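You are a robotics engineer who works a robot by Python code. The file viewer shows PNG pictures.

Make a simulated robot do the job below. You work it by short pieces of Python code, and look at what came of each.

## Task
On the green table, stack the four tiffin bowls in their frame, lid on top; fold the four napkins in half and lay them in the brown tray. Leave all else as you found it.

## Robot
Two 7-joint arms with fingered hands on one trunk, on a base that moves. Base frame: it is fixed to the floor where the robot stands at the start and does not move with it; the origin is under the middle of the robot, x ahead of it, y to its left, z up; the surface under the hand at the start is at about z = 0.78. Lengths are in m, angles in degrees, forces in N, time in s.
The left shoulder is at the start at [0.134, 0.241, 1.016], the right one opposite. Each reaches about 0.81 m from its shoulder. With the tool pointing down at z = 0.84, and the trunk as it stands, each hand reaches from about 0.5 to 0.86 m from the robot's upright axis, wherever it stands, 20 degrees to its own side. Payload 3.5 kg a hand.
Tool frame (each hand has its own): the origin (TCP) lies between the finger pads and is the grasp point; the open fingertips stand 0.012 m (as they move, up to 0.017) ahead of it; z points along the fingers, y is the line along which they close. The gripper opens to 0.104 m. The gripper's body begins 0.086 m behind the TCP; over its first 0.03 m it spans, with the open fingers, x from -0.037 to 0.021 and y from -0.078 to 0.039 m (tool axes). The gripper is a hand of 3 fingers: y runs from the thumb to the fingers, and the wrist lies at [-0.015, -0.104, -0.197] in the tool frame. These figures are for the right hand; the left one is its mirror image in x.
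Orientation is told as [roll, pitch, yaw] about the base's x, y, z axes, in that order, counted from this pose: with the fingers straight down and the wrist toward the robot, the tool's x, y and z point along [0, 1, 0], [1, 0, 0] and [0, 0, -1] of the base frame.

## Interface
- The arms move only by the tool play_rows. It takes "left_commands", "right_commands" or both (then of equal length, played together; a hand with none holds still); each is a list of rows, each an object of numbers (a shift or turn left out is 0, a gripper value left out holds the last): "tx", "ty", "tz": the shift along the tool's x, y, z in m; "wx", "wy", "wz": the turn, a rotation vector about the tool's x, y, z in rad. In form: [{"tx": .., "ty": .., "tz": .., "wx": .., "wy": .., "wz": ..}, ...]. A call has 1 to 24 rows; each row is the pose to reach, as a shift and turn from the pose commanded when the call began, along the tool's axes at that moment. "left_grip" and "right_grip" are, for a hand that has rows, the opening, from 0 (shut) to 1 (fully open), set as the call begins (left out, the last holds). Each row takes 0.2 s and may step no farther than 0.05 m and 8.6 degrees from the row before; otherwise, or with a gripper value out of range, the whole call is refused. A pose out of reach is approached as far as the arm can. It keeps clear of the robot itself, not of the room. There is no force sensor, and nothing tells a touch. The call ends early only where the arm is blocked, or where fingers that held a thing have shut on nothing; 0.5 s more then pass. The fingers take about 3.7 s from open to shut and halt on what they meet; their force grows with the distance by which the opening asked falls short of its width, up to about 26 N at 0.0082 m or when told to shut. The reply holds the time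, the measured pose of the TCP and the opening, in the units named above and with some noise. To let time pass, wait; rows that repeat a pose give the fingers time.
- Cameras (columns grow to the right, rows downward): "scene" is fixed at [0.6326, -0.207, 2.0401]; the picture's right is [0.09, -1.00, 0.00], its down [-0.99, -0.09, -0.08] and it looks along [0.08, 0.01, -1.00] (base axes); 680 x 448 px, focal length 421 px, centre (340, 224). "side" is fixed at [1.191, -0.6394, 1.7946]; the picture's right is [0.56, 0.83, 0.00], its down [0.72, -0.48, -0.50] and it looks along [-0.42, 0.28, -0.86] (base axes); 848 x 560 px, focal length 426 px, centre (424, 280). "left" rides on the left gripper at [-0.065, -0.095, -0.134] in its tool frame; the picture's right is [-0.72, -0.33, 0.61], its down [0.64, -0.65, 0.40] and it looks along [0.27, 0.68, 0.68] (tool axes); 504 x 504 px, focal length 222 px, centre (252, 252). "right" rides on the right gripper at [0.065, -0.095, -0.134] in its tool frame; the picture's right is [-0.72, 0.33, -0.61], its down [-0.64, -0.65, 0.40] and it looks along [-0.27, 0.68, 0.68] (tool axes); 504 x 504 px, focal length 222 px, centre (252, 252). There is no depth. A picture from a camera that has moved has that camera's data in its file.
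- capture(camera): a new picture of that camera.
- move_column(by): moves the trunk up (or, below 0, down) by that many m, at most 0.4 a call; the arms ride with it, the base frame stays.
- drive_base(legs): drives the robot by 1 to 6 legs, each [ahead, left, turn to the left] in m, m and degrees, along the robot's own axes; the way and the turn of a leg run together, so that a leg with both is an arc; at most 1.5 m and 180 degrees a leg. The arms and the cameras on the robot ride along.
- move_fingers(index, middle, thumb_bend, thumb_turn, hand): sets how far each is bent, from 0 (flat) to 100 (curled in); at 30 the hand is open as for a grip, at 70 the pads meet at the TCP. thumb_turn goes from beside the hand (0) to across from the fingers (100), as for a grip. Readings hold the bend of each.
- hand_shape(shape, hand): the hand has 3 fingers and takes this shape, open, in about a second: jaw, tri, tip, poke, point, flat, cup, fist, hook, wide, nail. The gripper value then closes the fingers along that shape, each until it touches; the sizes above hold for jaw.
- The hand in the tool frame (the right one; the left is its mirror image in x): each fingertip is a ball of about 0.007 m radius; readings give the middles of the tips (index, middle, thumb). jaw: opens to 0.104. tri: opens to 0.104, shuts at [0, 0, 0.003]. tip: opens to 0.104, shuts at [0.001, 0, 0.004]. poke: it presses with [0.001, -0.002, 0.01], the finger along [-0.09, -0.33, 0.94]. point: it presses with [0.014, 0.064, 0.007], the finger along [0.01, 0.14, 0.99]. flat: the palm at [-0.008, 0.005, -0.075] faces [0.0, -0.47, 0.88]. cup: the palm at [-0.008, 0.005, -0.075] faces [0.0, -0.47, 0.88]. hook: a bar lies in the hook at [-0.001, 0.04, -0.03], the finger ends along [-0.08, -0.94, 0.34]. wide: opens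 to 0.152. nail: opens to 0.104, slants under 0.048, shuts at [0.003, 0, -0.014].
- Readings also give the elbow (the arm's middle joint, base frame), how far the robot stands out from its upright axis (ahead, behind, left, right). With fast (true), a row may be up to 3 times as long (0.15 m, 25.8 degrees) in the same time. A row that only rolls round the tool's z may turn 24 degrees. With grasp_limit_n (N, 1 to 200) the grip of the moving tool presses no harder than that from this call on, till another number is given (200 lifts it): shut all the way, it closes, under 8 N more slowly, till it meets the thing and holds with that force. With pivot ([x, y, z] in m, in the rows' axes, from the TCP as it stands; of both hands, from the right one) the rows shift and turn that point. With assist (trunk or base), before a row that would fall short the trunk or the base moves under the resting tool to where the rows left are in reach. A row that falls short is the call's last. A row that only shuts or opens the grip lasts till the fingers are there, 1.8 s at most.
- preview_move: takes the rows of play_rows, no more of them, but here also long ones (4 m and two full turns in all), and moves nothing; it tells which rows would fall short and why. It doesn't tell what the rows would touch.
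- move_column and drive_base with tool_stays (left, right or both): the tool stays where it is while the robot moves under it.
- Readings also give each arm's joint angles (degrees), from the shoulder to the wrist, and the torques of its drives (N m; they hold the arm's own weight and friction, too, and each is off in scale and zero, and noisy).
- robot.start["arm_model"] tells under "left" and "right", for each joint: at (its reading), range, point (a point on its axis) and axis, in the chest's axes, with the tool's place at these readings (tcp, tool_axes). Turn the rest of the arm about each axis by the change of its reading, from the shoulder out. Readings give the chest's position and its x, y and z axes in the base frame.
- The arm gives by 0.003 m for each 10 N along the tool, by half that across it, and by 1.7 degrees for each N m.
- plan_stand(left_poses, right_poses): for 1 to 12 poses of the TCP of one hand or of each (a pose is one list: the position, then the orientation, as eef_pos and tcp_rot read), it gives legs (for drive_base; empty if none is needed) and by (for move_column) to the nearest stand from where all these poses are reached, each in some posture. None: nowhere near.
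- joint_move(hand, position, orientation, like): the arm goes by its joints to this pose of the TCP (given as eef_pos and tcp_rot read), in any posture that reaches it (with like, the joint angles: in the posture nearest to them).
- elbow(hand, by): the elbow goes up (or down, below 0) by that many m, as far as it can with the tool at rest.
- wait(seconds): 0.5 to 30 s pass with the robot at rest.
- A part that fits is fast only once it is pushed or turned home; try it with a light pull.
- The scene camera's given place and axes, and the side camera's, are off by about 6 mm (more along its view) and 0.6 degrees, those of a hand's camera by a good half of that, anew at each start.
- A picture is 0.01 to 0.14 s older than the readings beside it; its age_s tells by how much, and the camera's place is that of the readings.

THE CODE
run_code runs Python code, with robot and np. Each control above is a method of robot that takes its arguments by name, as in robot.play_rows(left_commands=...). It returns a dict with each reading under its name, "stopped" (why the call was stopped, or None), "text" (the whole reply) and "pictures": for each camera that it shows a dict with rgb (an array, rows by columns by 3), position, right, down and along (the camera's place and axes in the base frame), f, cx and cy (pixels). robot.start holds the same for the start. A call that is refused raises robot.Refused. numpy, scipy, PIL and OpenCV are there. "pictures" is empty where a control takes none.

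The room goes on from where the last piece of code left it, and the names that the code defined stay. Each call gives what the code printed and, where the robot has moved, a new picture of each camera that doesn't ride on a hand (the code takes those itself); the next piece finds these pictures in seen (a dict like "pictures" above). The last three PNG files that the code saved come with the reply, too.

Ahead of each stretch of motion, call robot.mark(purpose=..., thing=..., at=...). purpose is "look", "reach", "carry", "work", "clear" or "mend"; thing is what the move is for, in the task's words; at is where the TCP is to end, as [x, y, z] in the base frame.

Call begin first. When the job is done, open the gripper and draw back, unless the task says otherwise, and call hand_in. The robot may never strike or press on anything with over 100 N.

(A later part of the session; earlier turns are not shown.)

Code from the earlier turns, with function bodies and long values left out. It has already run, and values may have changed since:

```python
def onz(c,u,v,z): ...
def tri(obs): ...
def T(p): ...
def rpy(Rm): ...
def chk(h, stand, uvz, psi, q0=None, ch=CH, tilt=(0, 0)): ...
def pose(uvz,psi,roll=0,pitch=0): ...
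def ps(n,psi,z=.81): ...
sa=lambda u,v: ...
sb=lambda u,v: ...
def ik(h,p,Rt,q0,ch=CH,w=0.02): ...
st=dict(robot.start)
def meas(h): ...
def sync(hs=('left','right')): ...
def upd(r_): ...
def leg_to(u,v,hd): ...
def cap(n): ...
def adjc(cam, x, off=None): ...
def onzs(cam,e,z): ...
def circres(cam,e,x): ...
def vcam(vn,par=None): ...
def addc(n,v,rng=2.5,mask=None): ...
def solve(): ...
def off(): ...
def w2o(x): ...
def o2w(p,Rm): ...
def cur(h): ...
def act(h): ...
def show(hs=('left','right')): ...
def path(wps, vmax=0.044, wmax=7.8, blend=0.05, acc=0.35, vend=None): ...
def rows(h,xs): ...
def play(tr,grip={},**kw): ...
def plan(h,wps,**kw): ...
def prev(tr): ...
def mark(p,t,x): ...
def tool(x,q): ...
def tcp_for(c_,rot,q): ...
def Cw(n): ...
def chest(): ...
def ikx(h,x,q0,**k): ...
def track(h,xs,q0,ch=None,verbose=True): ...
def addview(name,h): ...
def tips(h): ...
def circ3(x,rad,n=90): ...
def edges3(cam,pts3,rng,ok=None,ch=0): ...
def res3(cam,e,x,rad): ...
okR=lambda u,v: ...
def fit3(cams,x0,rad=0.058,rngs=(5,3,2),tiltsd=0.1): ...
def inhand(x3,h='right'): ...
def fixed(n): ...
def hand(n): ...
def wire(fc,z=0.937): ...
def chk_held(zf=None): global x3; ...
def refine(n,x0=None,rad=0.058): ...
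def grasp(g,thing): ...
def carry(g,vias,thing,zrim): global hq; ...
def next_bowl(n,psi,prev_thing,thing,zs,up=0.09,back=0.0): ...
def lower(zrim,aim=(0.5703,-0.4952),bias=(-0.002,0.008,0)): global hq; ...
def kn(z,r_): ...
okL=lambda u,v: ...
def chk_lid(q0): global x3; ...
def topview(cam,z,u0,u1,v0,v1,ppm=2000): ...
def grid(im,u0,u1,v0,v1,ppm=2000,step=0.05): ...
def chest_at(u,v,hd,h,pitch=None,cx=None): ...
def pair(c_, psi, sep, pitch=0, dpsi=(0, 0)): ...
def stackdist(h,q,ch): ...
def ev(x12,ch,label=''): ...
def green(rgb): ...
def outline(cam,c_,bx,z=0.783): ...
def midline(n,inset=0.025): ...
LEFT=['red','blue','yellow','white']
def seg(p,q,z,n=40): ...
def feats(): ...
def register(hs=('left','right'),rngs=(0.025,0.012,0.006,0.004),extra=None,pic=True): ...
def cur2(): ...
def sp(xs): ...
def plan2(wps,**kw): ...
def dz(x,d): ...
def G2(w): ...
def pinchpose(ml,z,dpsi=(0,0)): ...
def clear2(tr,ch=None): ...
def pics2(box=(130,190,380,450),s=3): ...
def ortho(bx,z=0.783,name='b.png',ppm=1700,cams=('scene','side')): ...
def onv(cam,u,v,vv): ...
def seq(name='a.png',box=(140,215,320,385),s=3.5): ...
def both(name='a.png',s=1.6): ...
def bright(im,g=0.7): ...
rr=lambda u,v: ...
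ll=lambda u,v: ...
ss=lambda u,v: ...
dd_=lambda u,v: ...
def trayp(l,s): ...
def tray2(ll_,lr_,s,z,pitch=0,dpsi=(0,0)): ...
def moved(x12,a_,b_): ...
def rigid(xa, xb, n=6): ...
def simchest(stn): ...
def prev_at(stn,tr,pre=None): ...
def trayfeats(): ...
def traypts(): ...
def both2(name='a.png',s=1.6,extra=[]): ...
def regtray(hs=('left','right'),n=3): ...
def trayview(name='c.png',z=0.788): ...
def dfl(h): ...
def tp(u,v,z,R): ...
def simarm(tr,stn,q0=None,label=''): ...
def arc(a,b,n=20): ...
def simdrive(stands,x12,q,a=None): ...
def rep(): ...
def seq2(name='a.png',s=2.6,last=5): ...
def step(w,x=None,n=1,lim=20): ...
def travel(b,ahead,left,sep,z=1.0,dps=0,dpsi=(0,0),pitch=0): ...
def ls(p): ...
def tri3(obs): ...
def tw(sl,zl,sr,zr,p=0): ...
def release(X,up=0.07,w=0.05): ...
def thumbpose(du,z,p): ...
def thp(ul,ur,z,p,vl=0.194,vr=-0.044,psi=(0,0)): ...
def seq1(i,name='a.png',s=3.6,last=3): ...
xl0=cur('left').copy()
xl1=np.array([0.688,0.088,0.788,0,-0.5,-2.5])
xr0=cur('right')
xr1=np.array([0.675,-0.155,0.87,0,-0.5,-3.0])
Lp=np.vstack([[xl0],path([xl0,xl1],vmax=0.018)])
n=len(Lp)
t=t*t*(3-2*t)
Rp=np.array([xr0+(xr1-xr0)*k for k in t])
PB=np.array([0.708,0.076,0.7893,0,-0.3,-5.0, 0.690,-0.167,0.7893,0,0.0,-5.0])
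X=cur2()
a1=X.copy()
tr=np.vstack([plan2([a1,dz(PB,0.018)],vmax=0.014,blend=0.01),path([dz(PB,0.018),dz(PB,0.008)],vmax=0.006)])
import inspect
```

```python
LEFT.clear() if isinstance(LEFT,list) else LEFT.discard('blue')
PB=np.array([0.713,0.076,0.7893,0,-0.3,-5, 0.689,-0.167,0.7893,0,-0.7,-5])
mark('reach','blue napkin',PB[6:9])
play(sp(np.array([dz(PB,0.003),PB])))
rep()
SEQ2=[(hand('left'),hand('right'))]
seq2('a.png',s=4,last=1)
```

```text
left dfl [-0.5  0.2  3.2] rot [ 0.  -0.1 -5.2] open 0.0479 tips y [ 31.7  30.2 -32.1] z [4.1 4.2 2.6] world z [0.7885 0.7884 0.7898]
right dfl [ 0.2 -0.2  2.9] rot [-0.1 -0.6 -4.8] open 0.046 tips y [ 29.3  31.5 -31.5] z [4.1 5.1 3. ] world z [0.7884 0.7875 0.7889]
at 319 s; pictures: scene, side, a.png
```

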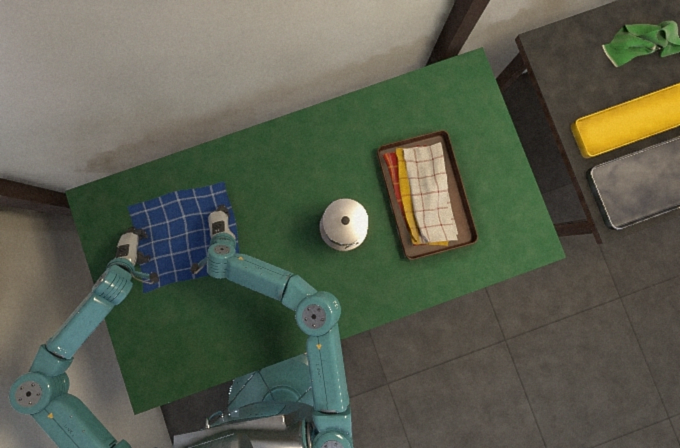

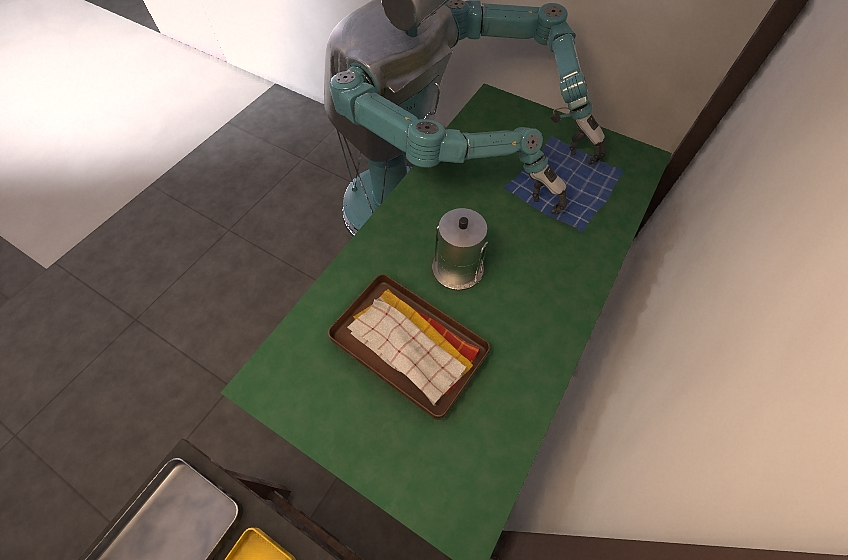

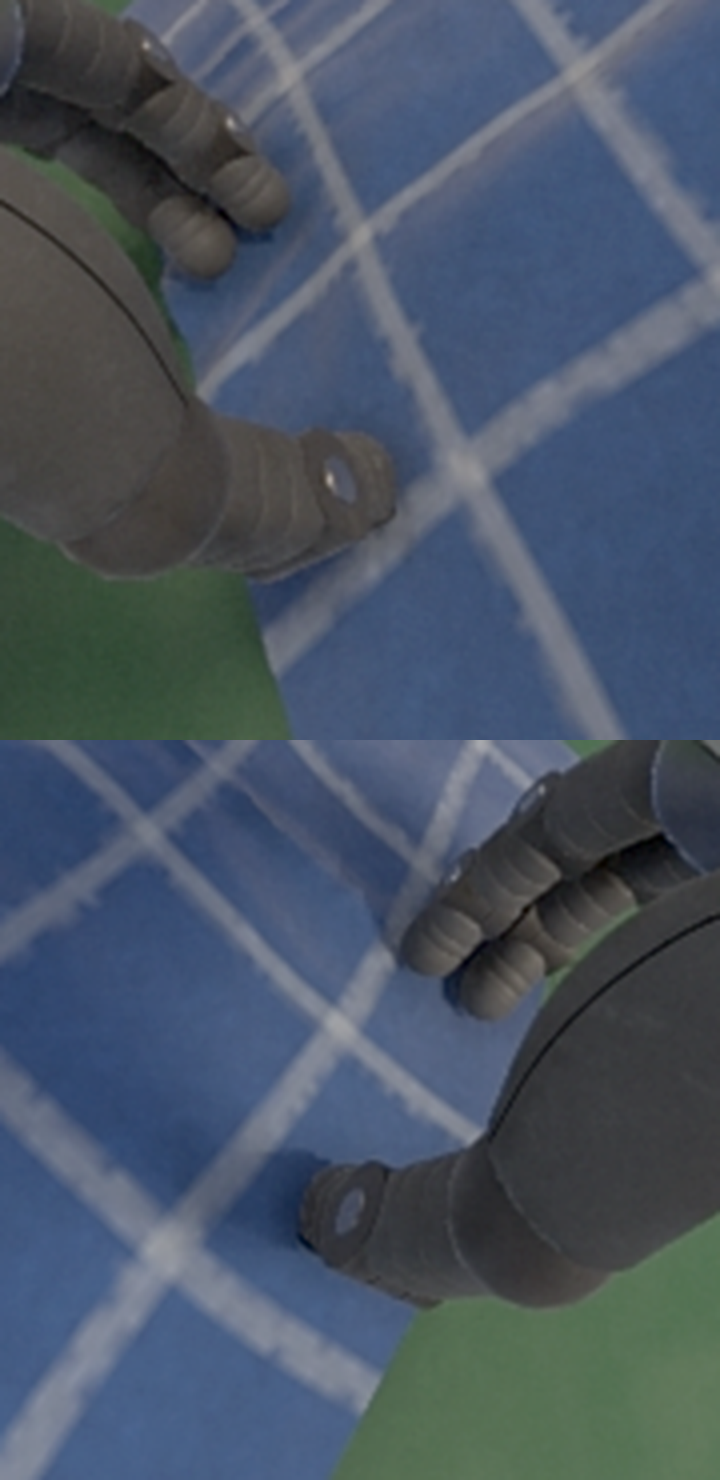

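```python
a=act('left'); f=np.array(st['left_fingertips'])
for dp in (0,0.4):
    a2=a.copy(); a2[4]+=dp; print(dp,np.round([tool(a2,p)[2] for p in f],4))
a2=a.copy(); a2[4]+=0.4
d0=tool(a,f[2])[2]-tool(a,f[0])[2]; d1=tool(a2,f[2])[2]-tool(a2,f[0])[2]
PB2=dz(PB,-0.0005).copy(); PB2[4]+=0.4 if d1<d0 else -0.4
mark('work','blue napkin',PB[6:9])
play(sp(np.array([PB2])),grip={'left':0,'right':0},grasp_limit_n=20)
rep()
SEQ2.append((hand('left'),hand('right')))
seq2('a.png',s=4,last=2)
```

```text
0 [0.7885 0.7884 0.7898]
0.4 [0.7882 0.7881 0.7901]
left dfl [-1.2 -0.   3.9] rot [-0.1 -0.4 -5.3] open 0.0407 tips y [ 23.5  22.3 -32.1] z [3.9 3.8 2.6] world z [0.789  0.789  0.7899]
right dfl [-1.4  0.4  3.9] rot [ 0.  -0.4 -4.8] open 0.0323 tips y [ 21.2  22.4 -29.8] z [3.7 4.1 3.5] world z [0.7891 0.7888 0.789 ]
at 319 s; pictures: scene, side, a.png
```

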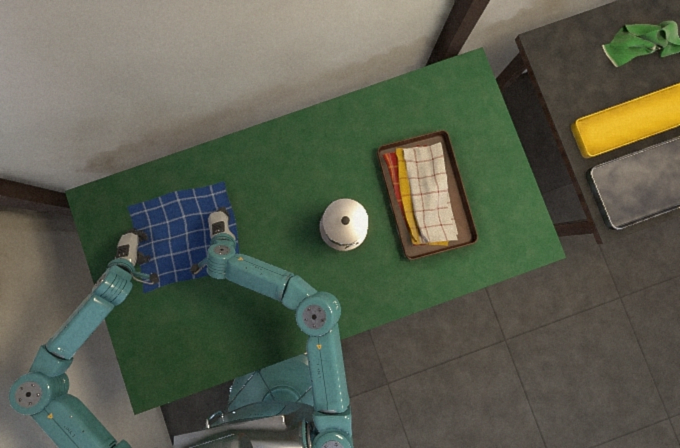

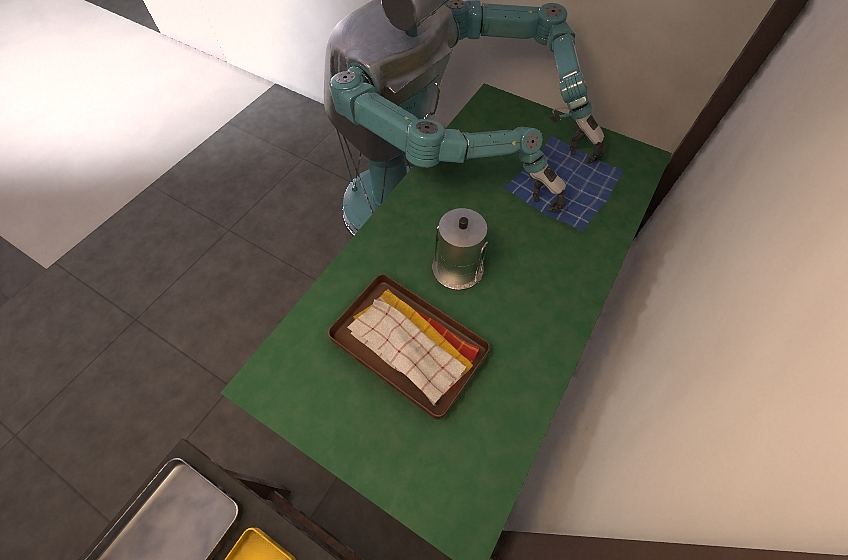

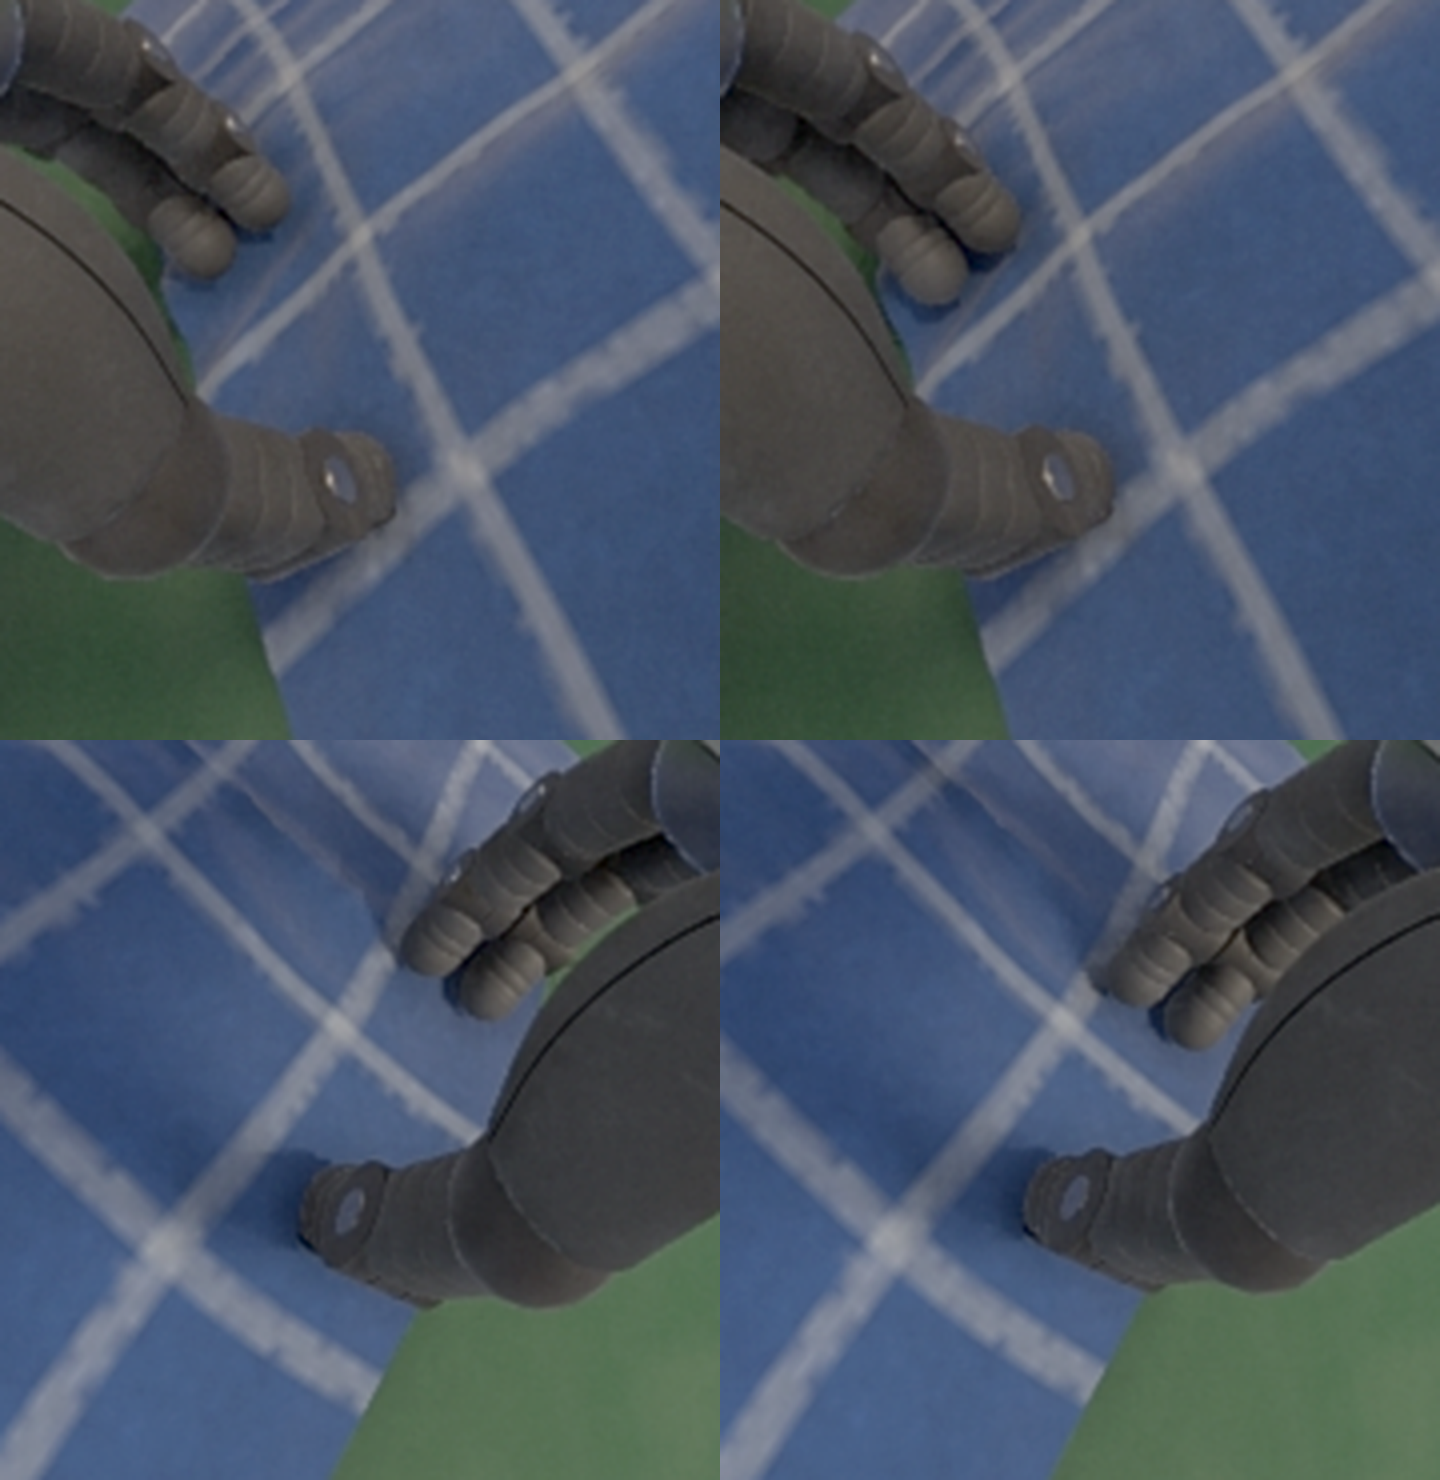

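```python
SEQ2.append((hand('left'),hand('right')))
upd(robot.wait(seconds=1.0))
rep()
SEQ2.append((hand('left'),hand('right')))
seq2('a.png',s=4,last=2)
```

```text
left dfl [ 0.6 -0.2  4. ] rot [-0.1 -0.6 -5.3] open 0.0255 tips y [ 12.8   9.4 -33.4] z [4.1 3.7 3. ] world z [0.7888 0.7892 0.7894]
right dfl [ 0.  -0.1  3.6] rot [ 0.  -0.7 -4.9] open 0.0122 tips y [  3.4   5.3 -27. ] z [4.6 4.2 3.2] world z [0.7878 0.7883 0.7889]
at 320 s; pictures: scene, side, a.png
```

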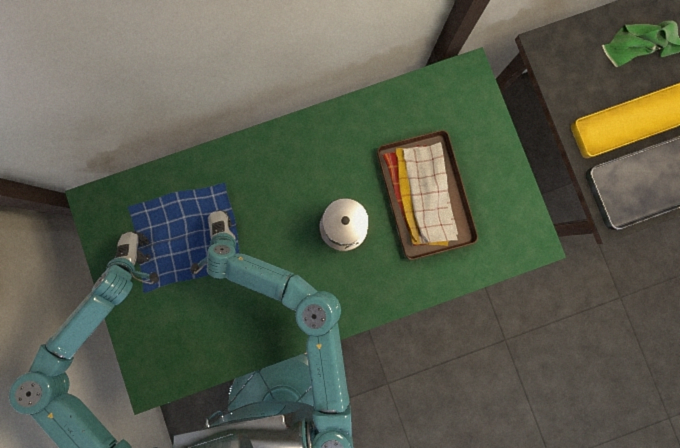

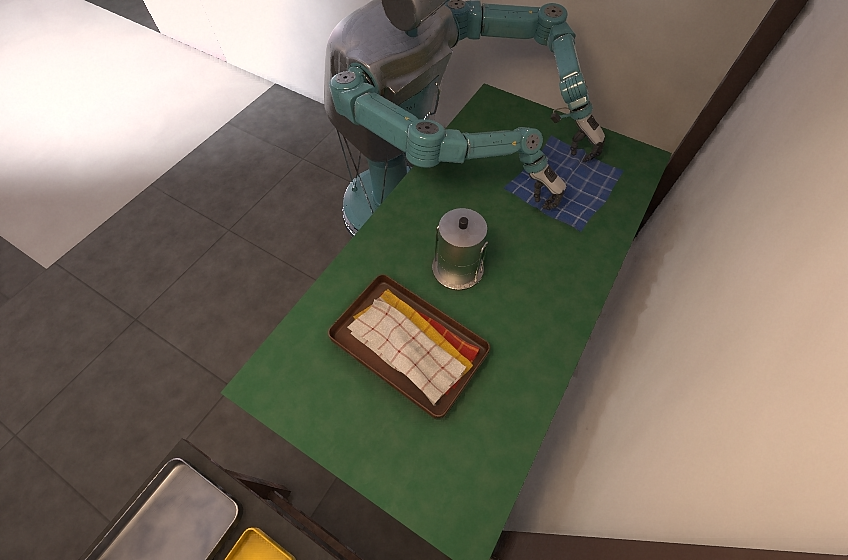

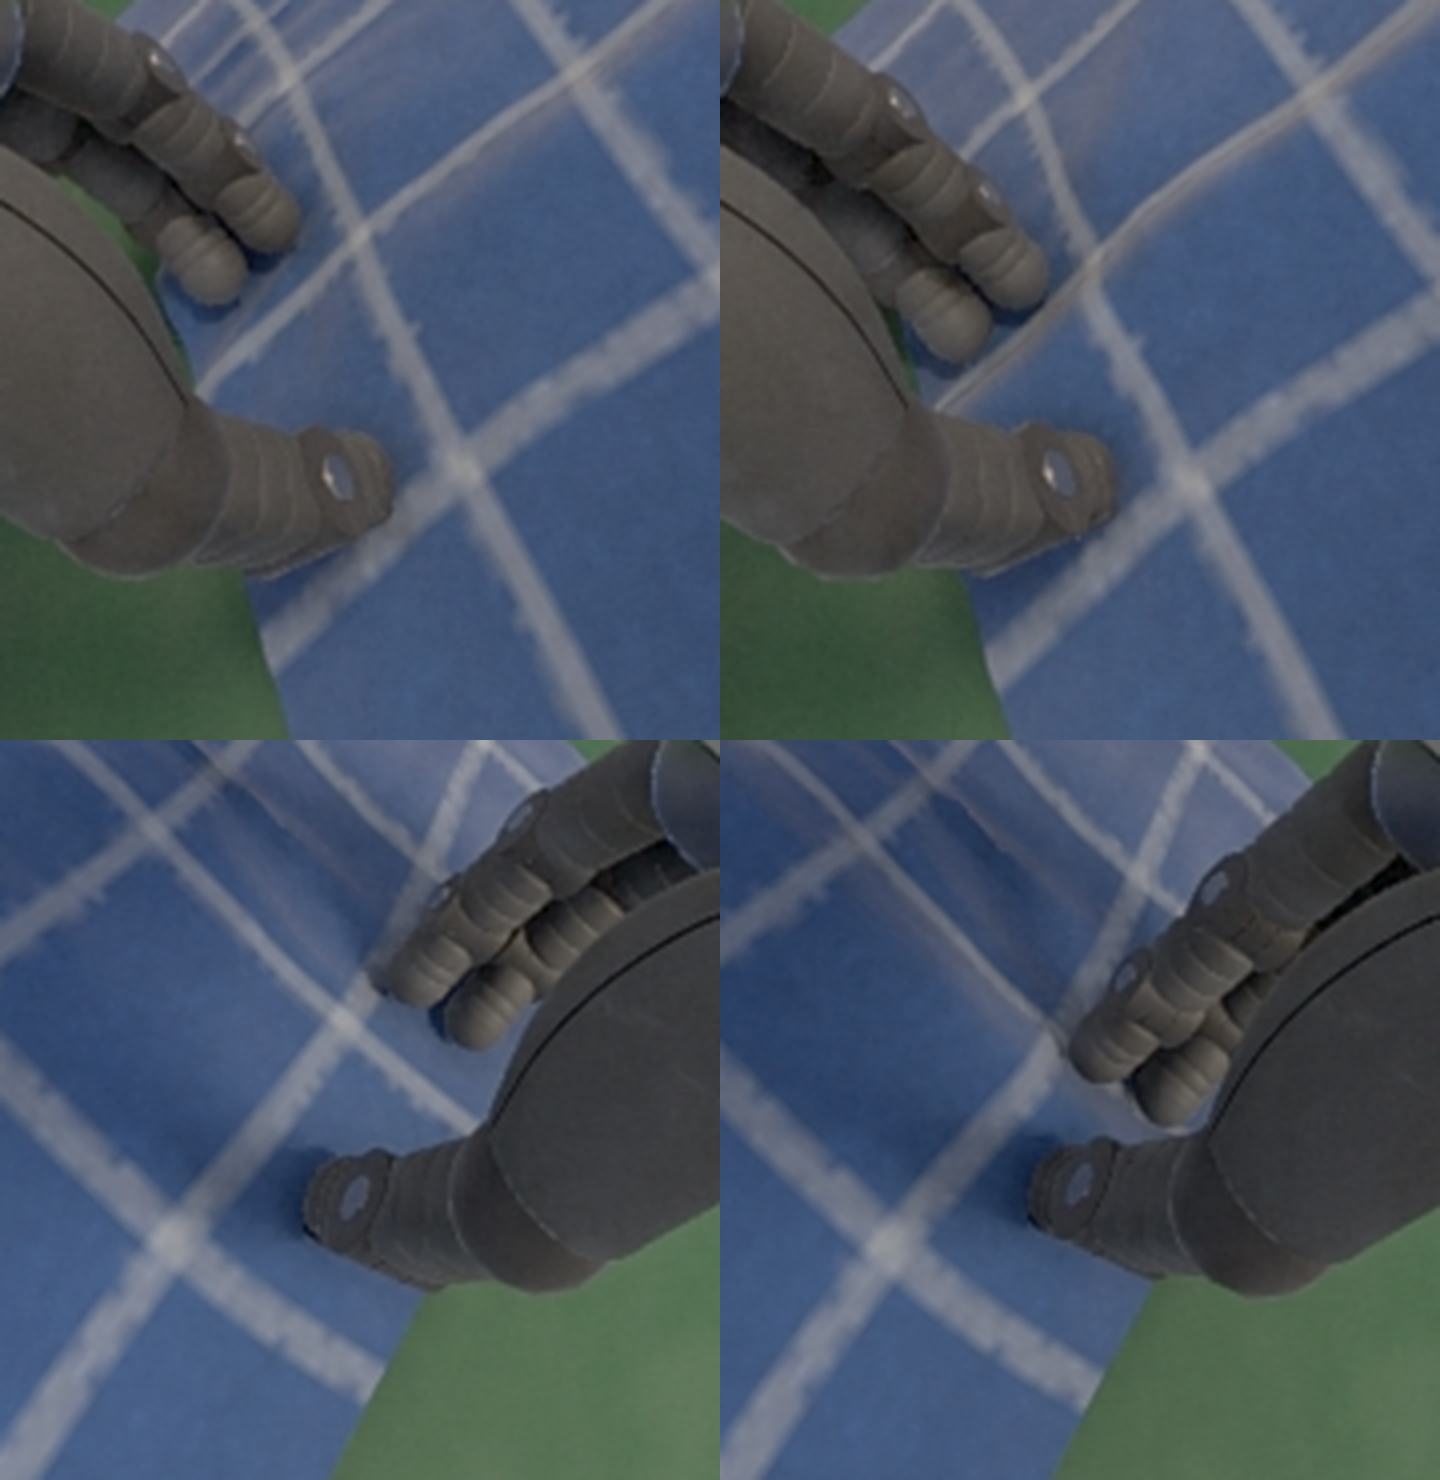

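```python
upd(robot.wait(seconds=0.8))
rep()
SEQ2.append((hand('left'),hand('right')))
seq2('a.png',s=4,last=2)
```

```text
left dfl [-0.8 -0.2  3. ] rot [-0.1 -0.5 -5.3] open 0.0095 tips y [ -7.4   2.9 -19.5] z [0.2 2.4 1.5] world z [0.7915 0.7894 0.7901]
right dfl [-0.7  1.   2.6] rot [ 0.  -0.7 -4.8] open 0.0 tips y [ -3.4  -5.2 -13.4] z [2.6 0.7 1.3] world z [0.7888 0.7906 0.7899]
at 322 s; pictures: scene, side, a.png
```

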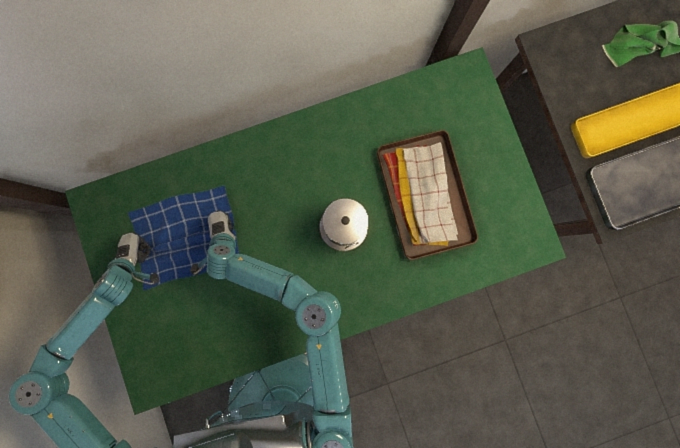

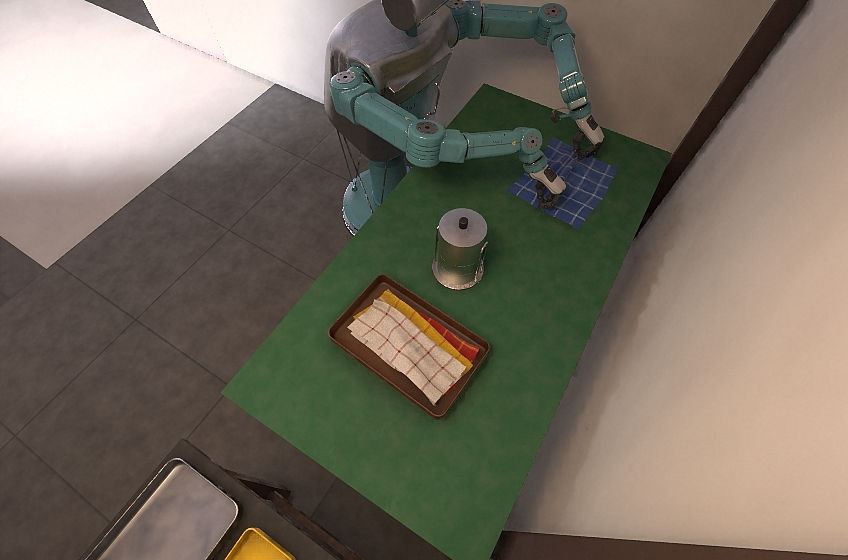

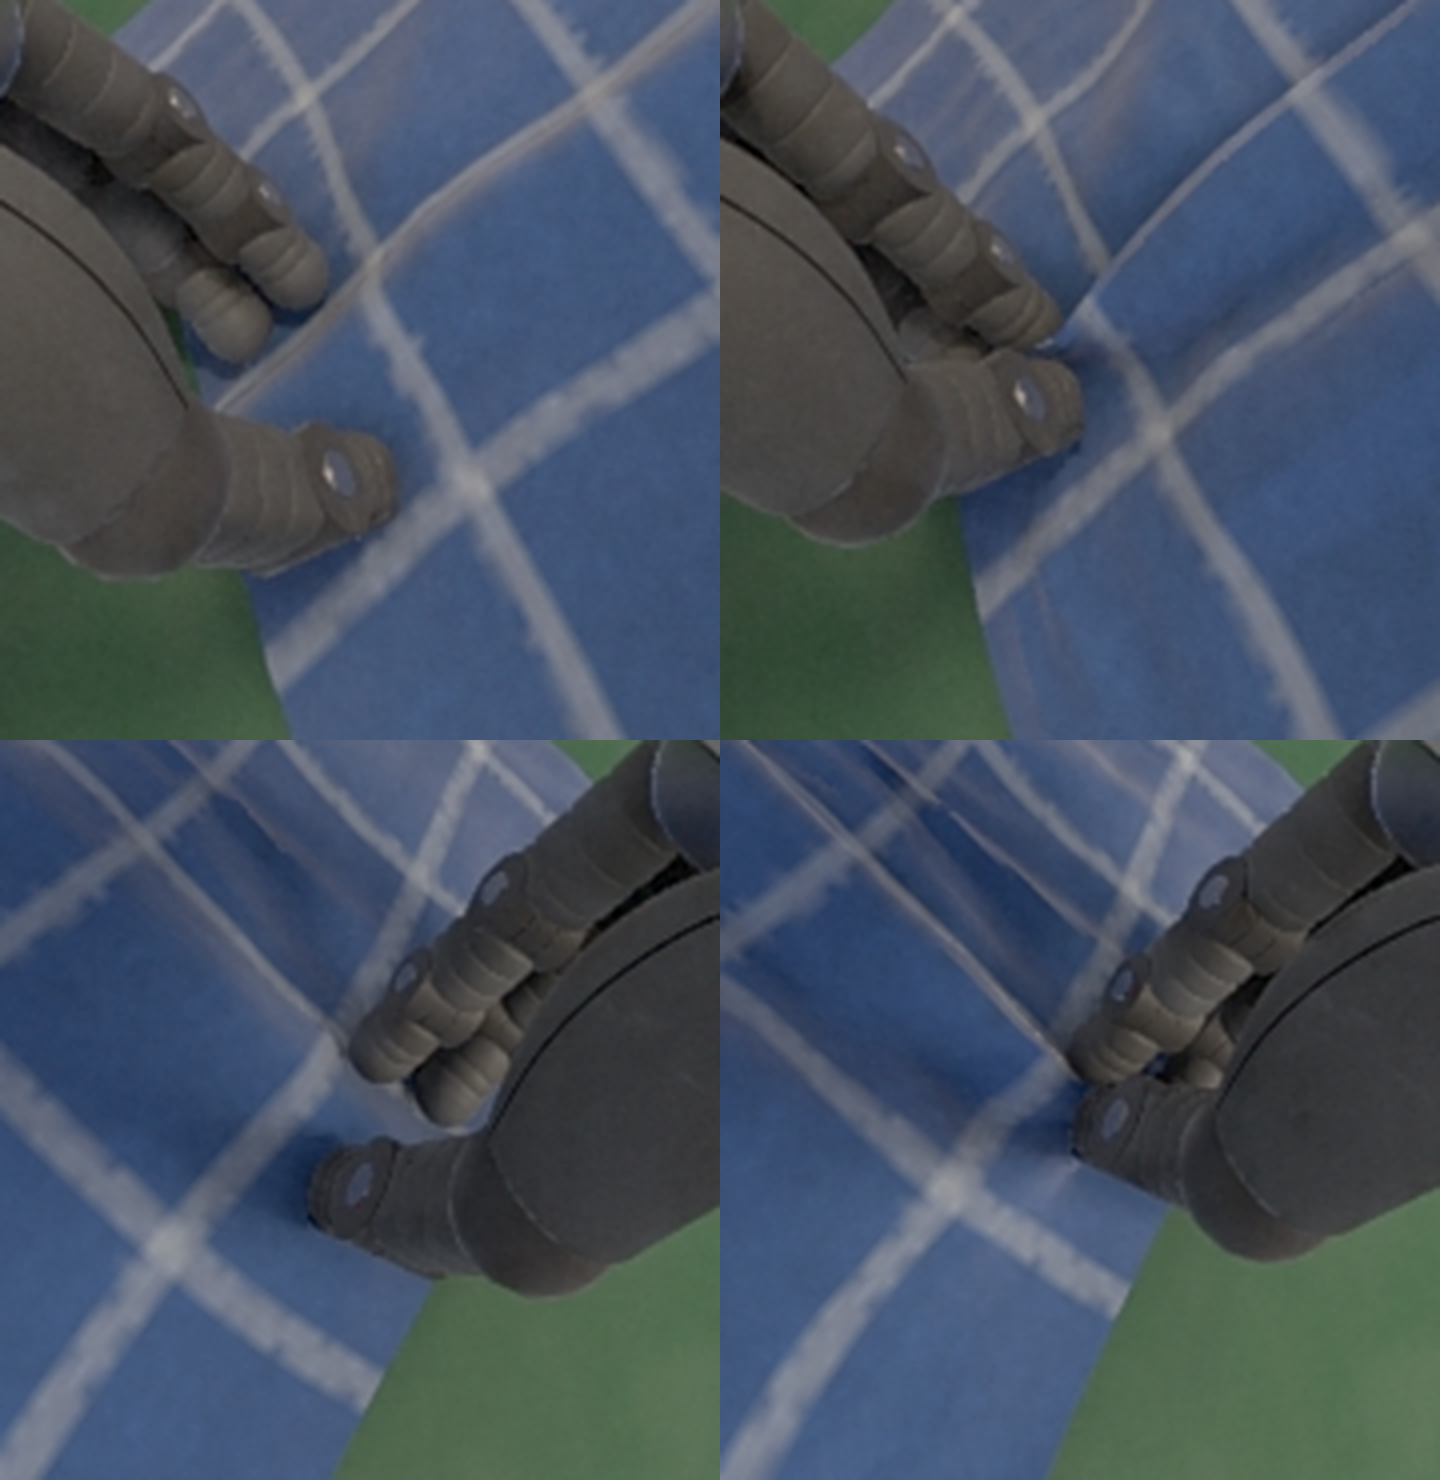

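```python
upd(robot.wait(seconds=0.5))
rep()
SEQ2.append((hand('left'),hand('right')))
mark('carry','blue napkin',dz(PB2,0.03)[6:9])
play(sp(np.array([dz(PB2,z) for z in (0.003,0.008,0.016,0.026)])))
rep()
SEQ2.append((hand('left'),hand('right')))
seq2('a.png',s=4,last=2)
```

```text
left dfl [-1.1 -0.1  3.2] rot [-0.1 -0.5 -5.3] open 0.0 tips y [ -2.5  -5.4 -16.2] z [1.8 1.8 2.3] world z [0.7902 0.7901 0.7896]
right dfl [-0.7  0.9  2.9] rot [ 0.  -0.7 -4.8] open 0.0 tips y [ -2.6  -3.5 -13.4] z [2.7 1.8 1.3] world z [0.789  0.7899 0.7902]
left dfl [-0.2  0.8 -0.3] rot [-0.1 -0.6 -5.2] open 0.0 tips y [ -2.5  -5.4 -16.2] z [1.8 1.8 2.3] world z [0.8127 0.8126 0.812 ]
right dfl [ 0.3 -0.2 -0.4] rot [-0.1 -0.7 -4.9] open 0.0 tips y [-4.6 -3.5 -7. ] z [ 1.2  1.8 -0.9] world z [0.8131 0.8126 0.8152]
at 323 s; pictures: scene, side, a.png
```

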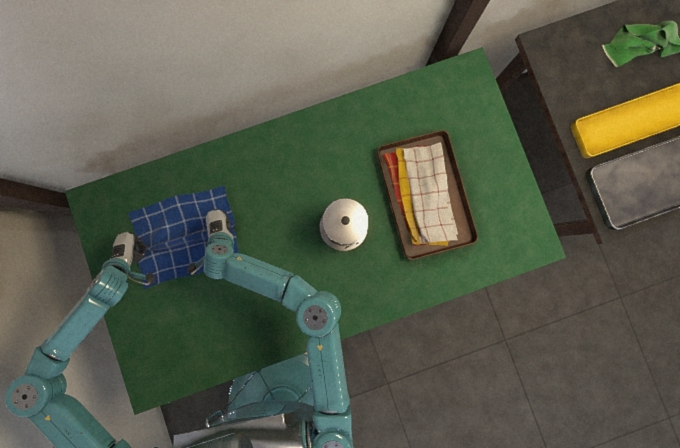

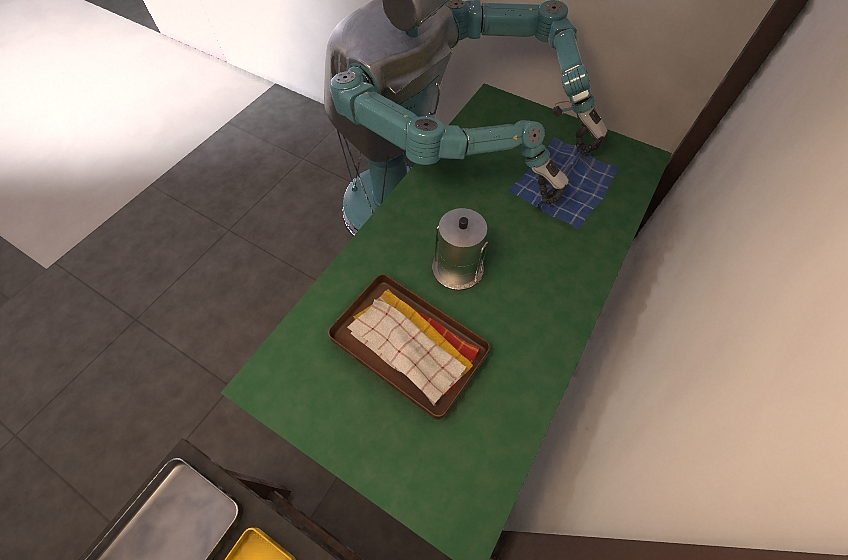

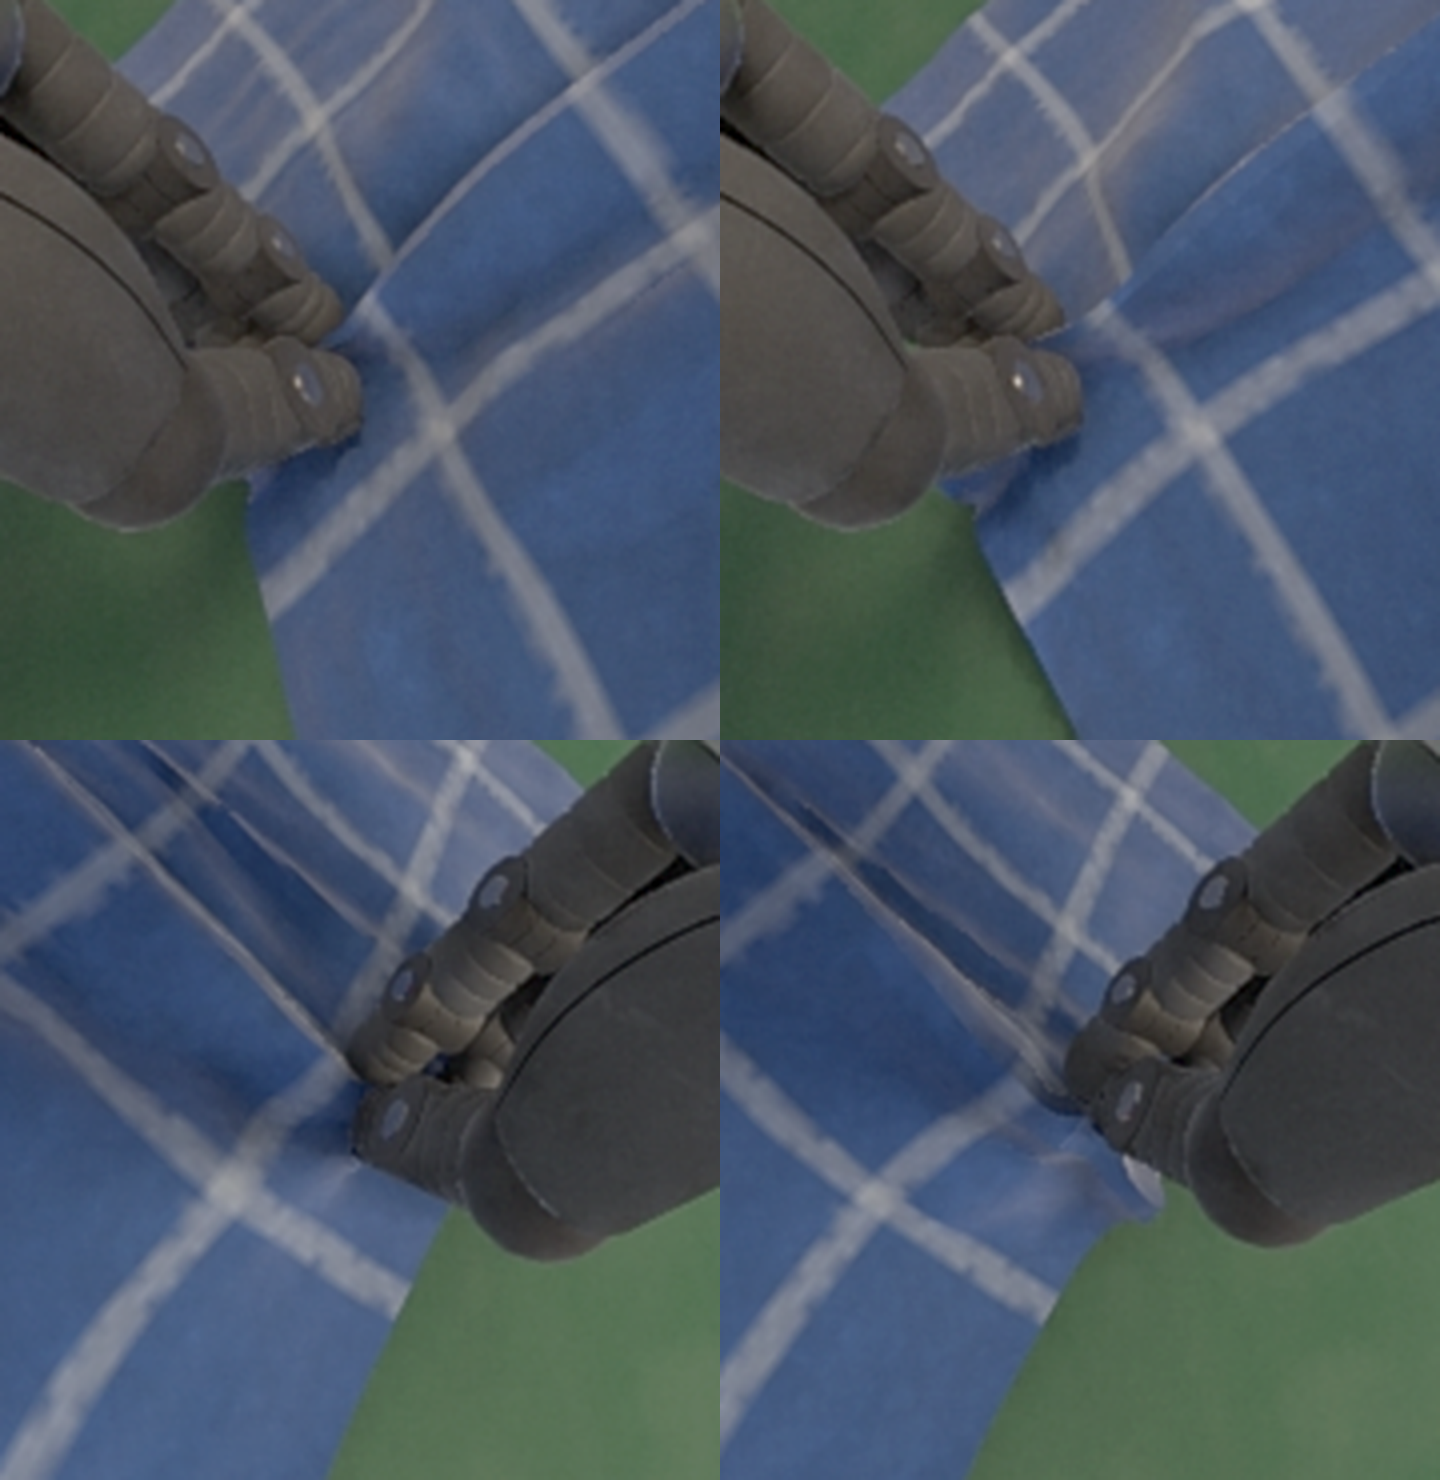

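```python
cl,cr=hand('left'),hand('right')
from PIL import Image
Image.fromarray(bright(cr['rgb'],0.65).astype(np.uint8)).resize((1260,1260),Image.LANCZOS).save('a.png')
Image.fromarray(bright(cl['rgb'],0.65).astype(np.uint8)).resize((1260,1260),Image.LANCZOS).save('b.png')
```

```text
at 323 s; pictures: a.png, b.png
```

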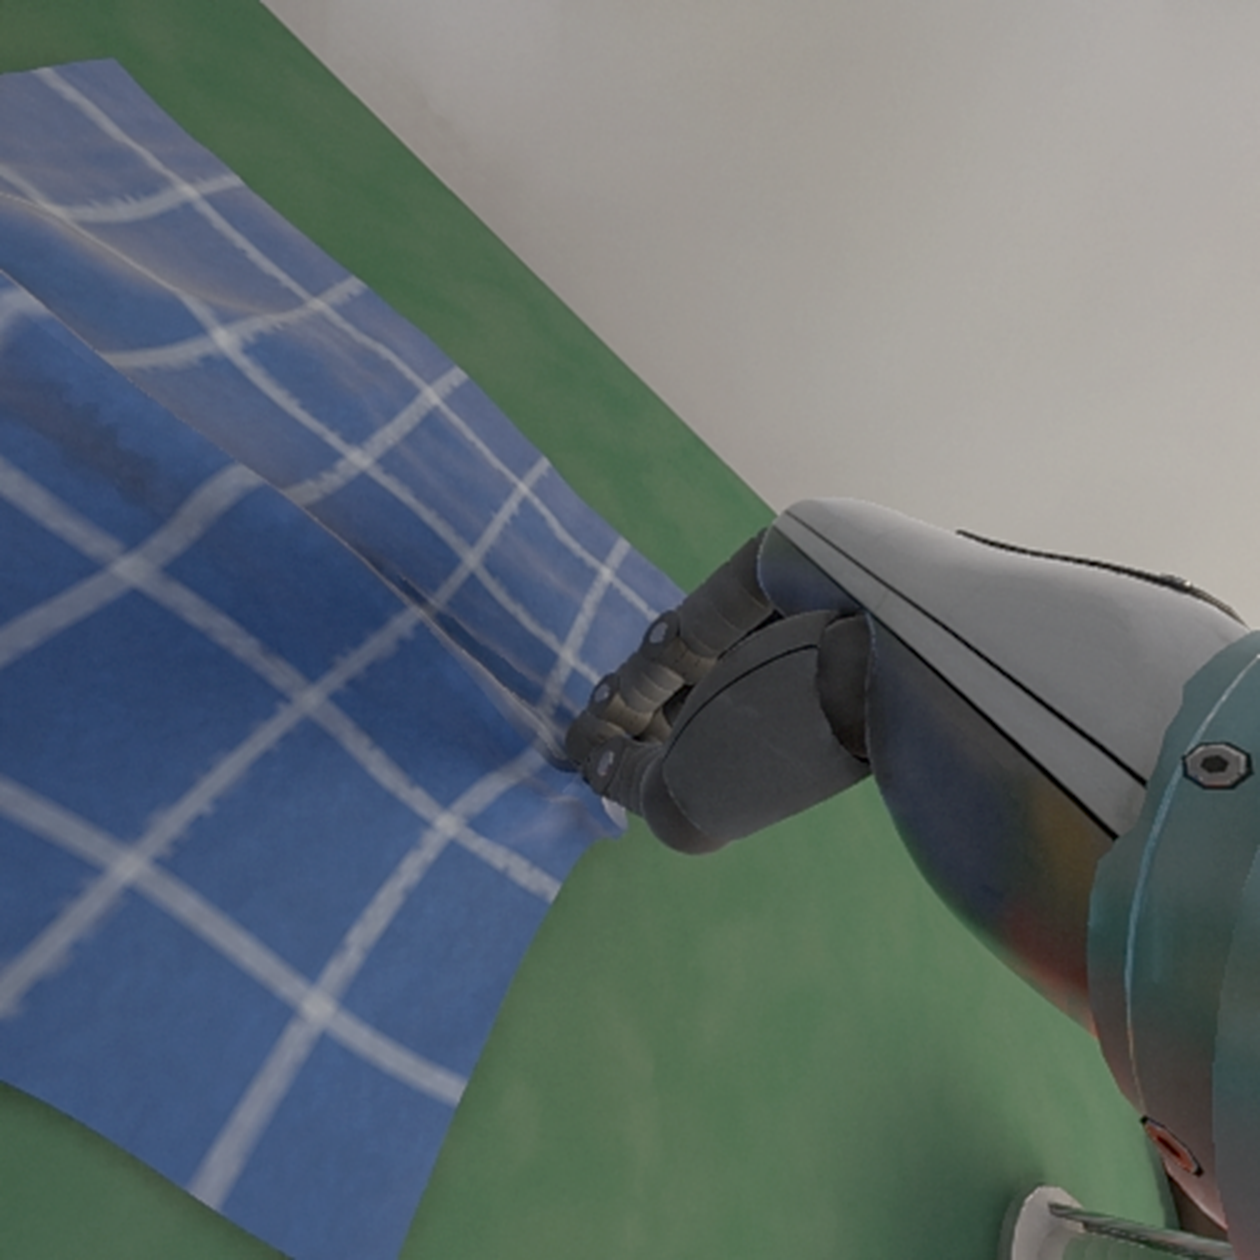

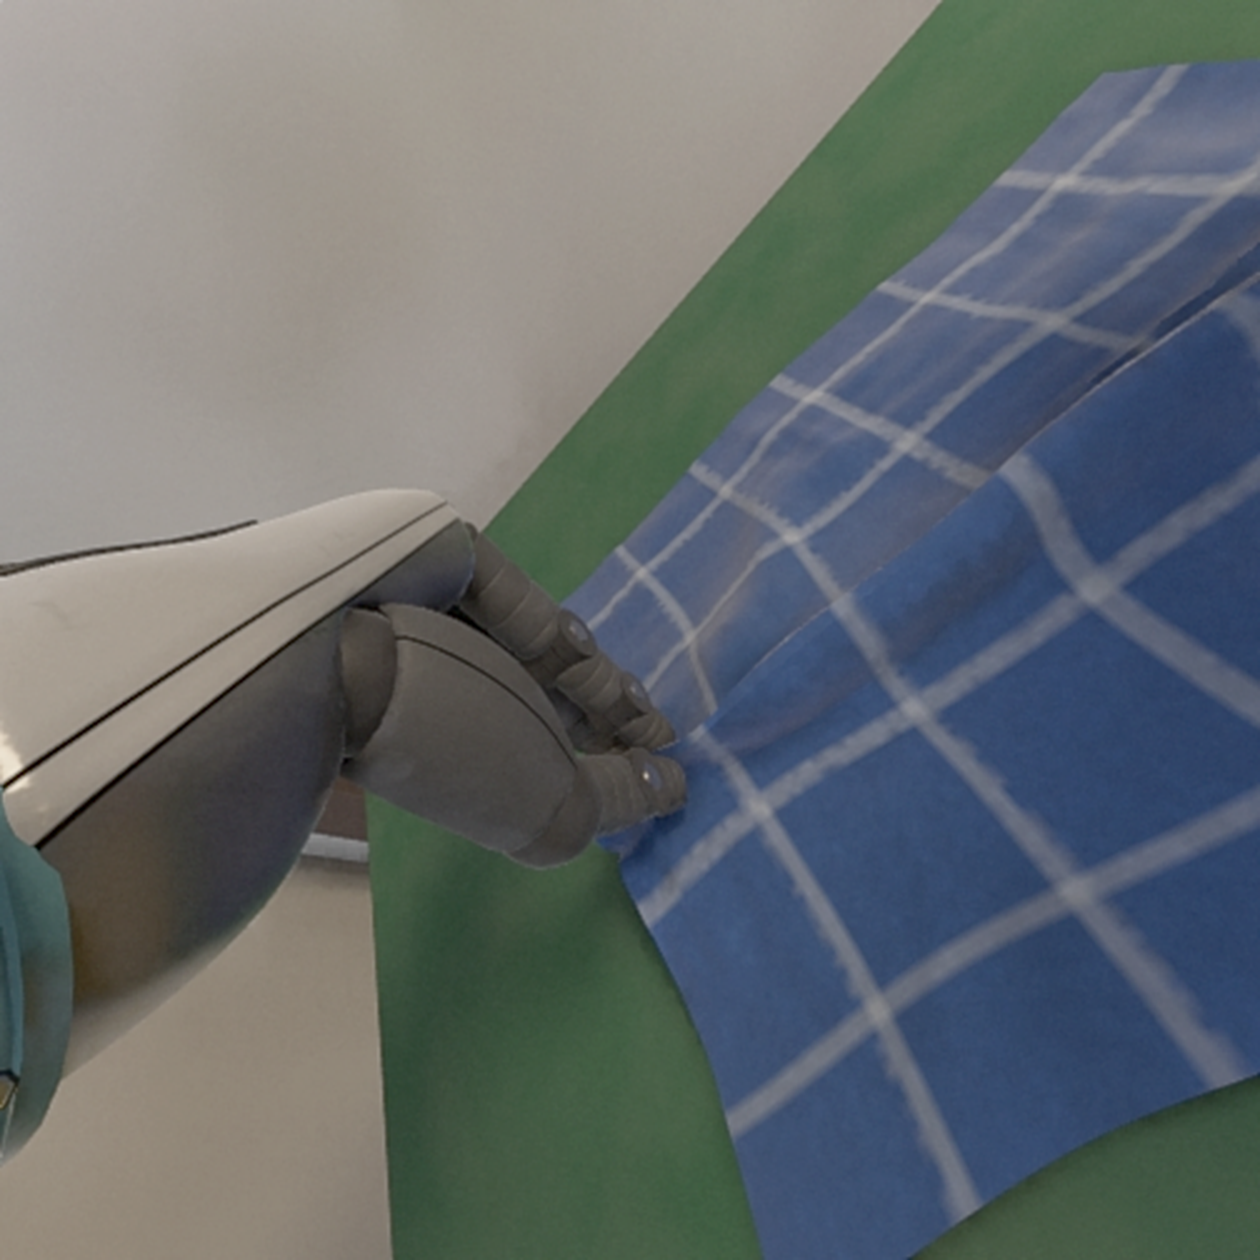

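```python
def t3(pl,pr):
    r_=tri([(cl,pl[0]/2.5,pl[1]/2.5),(cr,pr[0]/2.5,pr[1]/2.5)])
    p=r_[0] if isinstance(r_,tuple) else r_
    return T(p).round(4),(r_[1] if isinstance(r_,tuple) else None)
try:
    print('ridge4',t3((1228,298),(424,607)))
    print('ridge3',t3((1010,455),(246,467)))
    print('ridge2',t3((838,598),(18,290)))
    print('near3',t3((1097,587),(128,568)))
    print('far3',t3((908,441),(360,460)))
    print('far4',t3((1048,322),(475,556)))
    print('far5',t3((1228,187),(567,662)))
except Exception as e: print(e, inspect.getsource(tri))
for nm,p in dict(cross=(445,825),ridge=(548,745),far=(567,662),edge=(620,828),edge0=(585,850),stripe=(608,805),nearstripe_edge=(555,892)).items():
    print(nm,[T(onz(cr,p[0]/2.5,p[1]/2.5,z))[:2].round(4) for z in (0.783,0.79,0.797,0.804)])
print(cur2().round(4))
```

```text
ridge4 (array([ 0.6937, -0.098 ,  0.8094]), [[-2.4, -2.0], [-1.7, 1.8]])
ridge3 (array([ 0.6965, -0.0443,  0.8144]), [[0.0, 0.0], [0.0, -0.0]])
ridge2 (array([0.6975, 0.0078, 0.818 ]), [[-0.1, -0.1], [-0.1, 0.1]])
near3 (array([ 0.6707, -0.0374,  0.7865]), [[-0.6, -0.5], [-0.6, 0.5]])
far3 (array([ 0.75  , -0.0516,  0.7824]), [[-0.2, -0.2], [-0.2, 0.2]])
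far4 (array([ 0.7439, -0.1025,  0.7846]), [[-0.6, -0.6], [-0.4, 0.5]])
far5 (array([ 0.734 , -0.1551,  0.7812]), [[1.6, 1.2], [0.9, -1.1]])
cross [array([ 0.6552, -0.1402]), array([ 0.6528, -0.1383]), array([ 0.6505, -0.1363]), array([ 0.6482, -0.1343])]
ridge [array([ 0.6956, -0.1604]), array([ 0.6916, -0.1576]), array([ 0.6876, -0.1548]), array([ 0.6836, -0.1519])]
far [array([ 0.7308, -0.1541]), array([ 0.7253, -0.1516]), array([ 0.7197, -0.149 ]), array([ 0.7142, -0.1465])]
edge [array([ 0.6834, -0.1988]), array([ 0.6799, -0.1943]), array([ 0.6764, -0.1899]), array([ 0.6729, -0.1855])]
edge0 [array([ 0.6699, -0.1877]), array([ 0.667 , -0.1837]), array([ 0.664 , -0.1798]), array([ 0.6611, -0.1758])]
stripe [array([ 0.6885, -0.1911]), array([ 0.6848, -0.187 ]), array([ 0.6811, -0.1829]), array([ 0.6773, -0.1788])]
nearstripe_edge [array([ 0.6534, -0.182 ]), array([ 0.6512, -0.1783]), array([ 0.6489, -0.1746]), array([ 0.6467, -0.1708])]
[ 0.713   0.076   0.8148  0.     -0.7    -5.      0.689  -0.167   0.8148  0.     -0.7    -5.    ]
at 323 s; pictures: none, as the robot has not moved
```

```python
PR=np.array([0.689,-0.154,0.7915,0,-0.7,-5])
mark('mend','blue napkin',PR[:3])
c=cur('right')
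up=PR.copy(); up[2]=c[2]+0.002
tr=[c+(up-c)*t for t in np.linspace(0,1,7)[1:]]+[up+(PR-up)*t for t in (0.15,0.4,0.7,0.9,1)]
play({'right':np.array(tr)},grip={'right':0.043/0.152})
rep()
SEQ2.append((hand('left'),hand('right')))
seq2('a.png',s=4,last=2)
```

```text
left dfl [-0.1  0.7 -0. ] rot [-0.1 -0.6 -5.2] open 0.0 tips y [ -2.5  -5.4 -16.2] z [1.8 1.8 2.3] world z [0.813  0.8129 0.8123]
right dfl [0.6 0.4 0.8] rot [-0.1 -0.7 -4.9] open 0.0422 tips y [ 29.2  27.8 -29.3] z [3.5 3.6 2.9] world z [0.7891 0.7891 0.789 ]
at 326 s; pictures: scene, side, a.png
```

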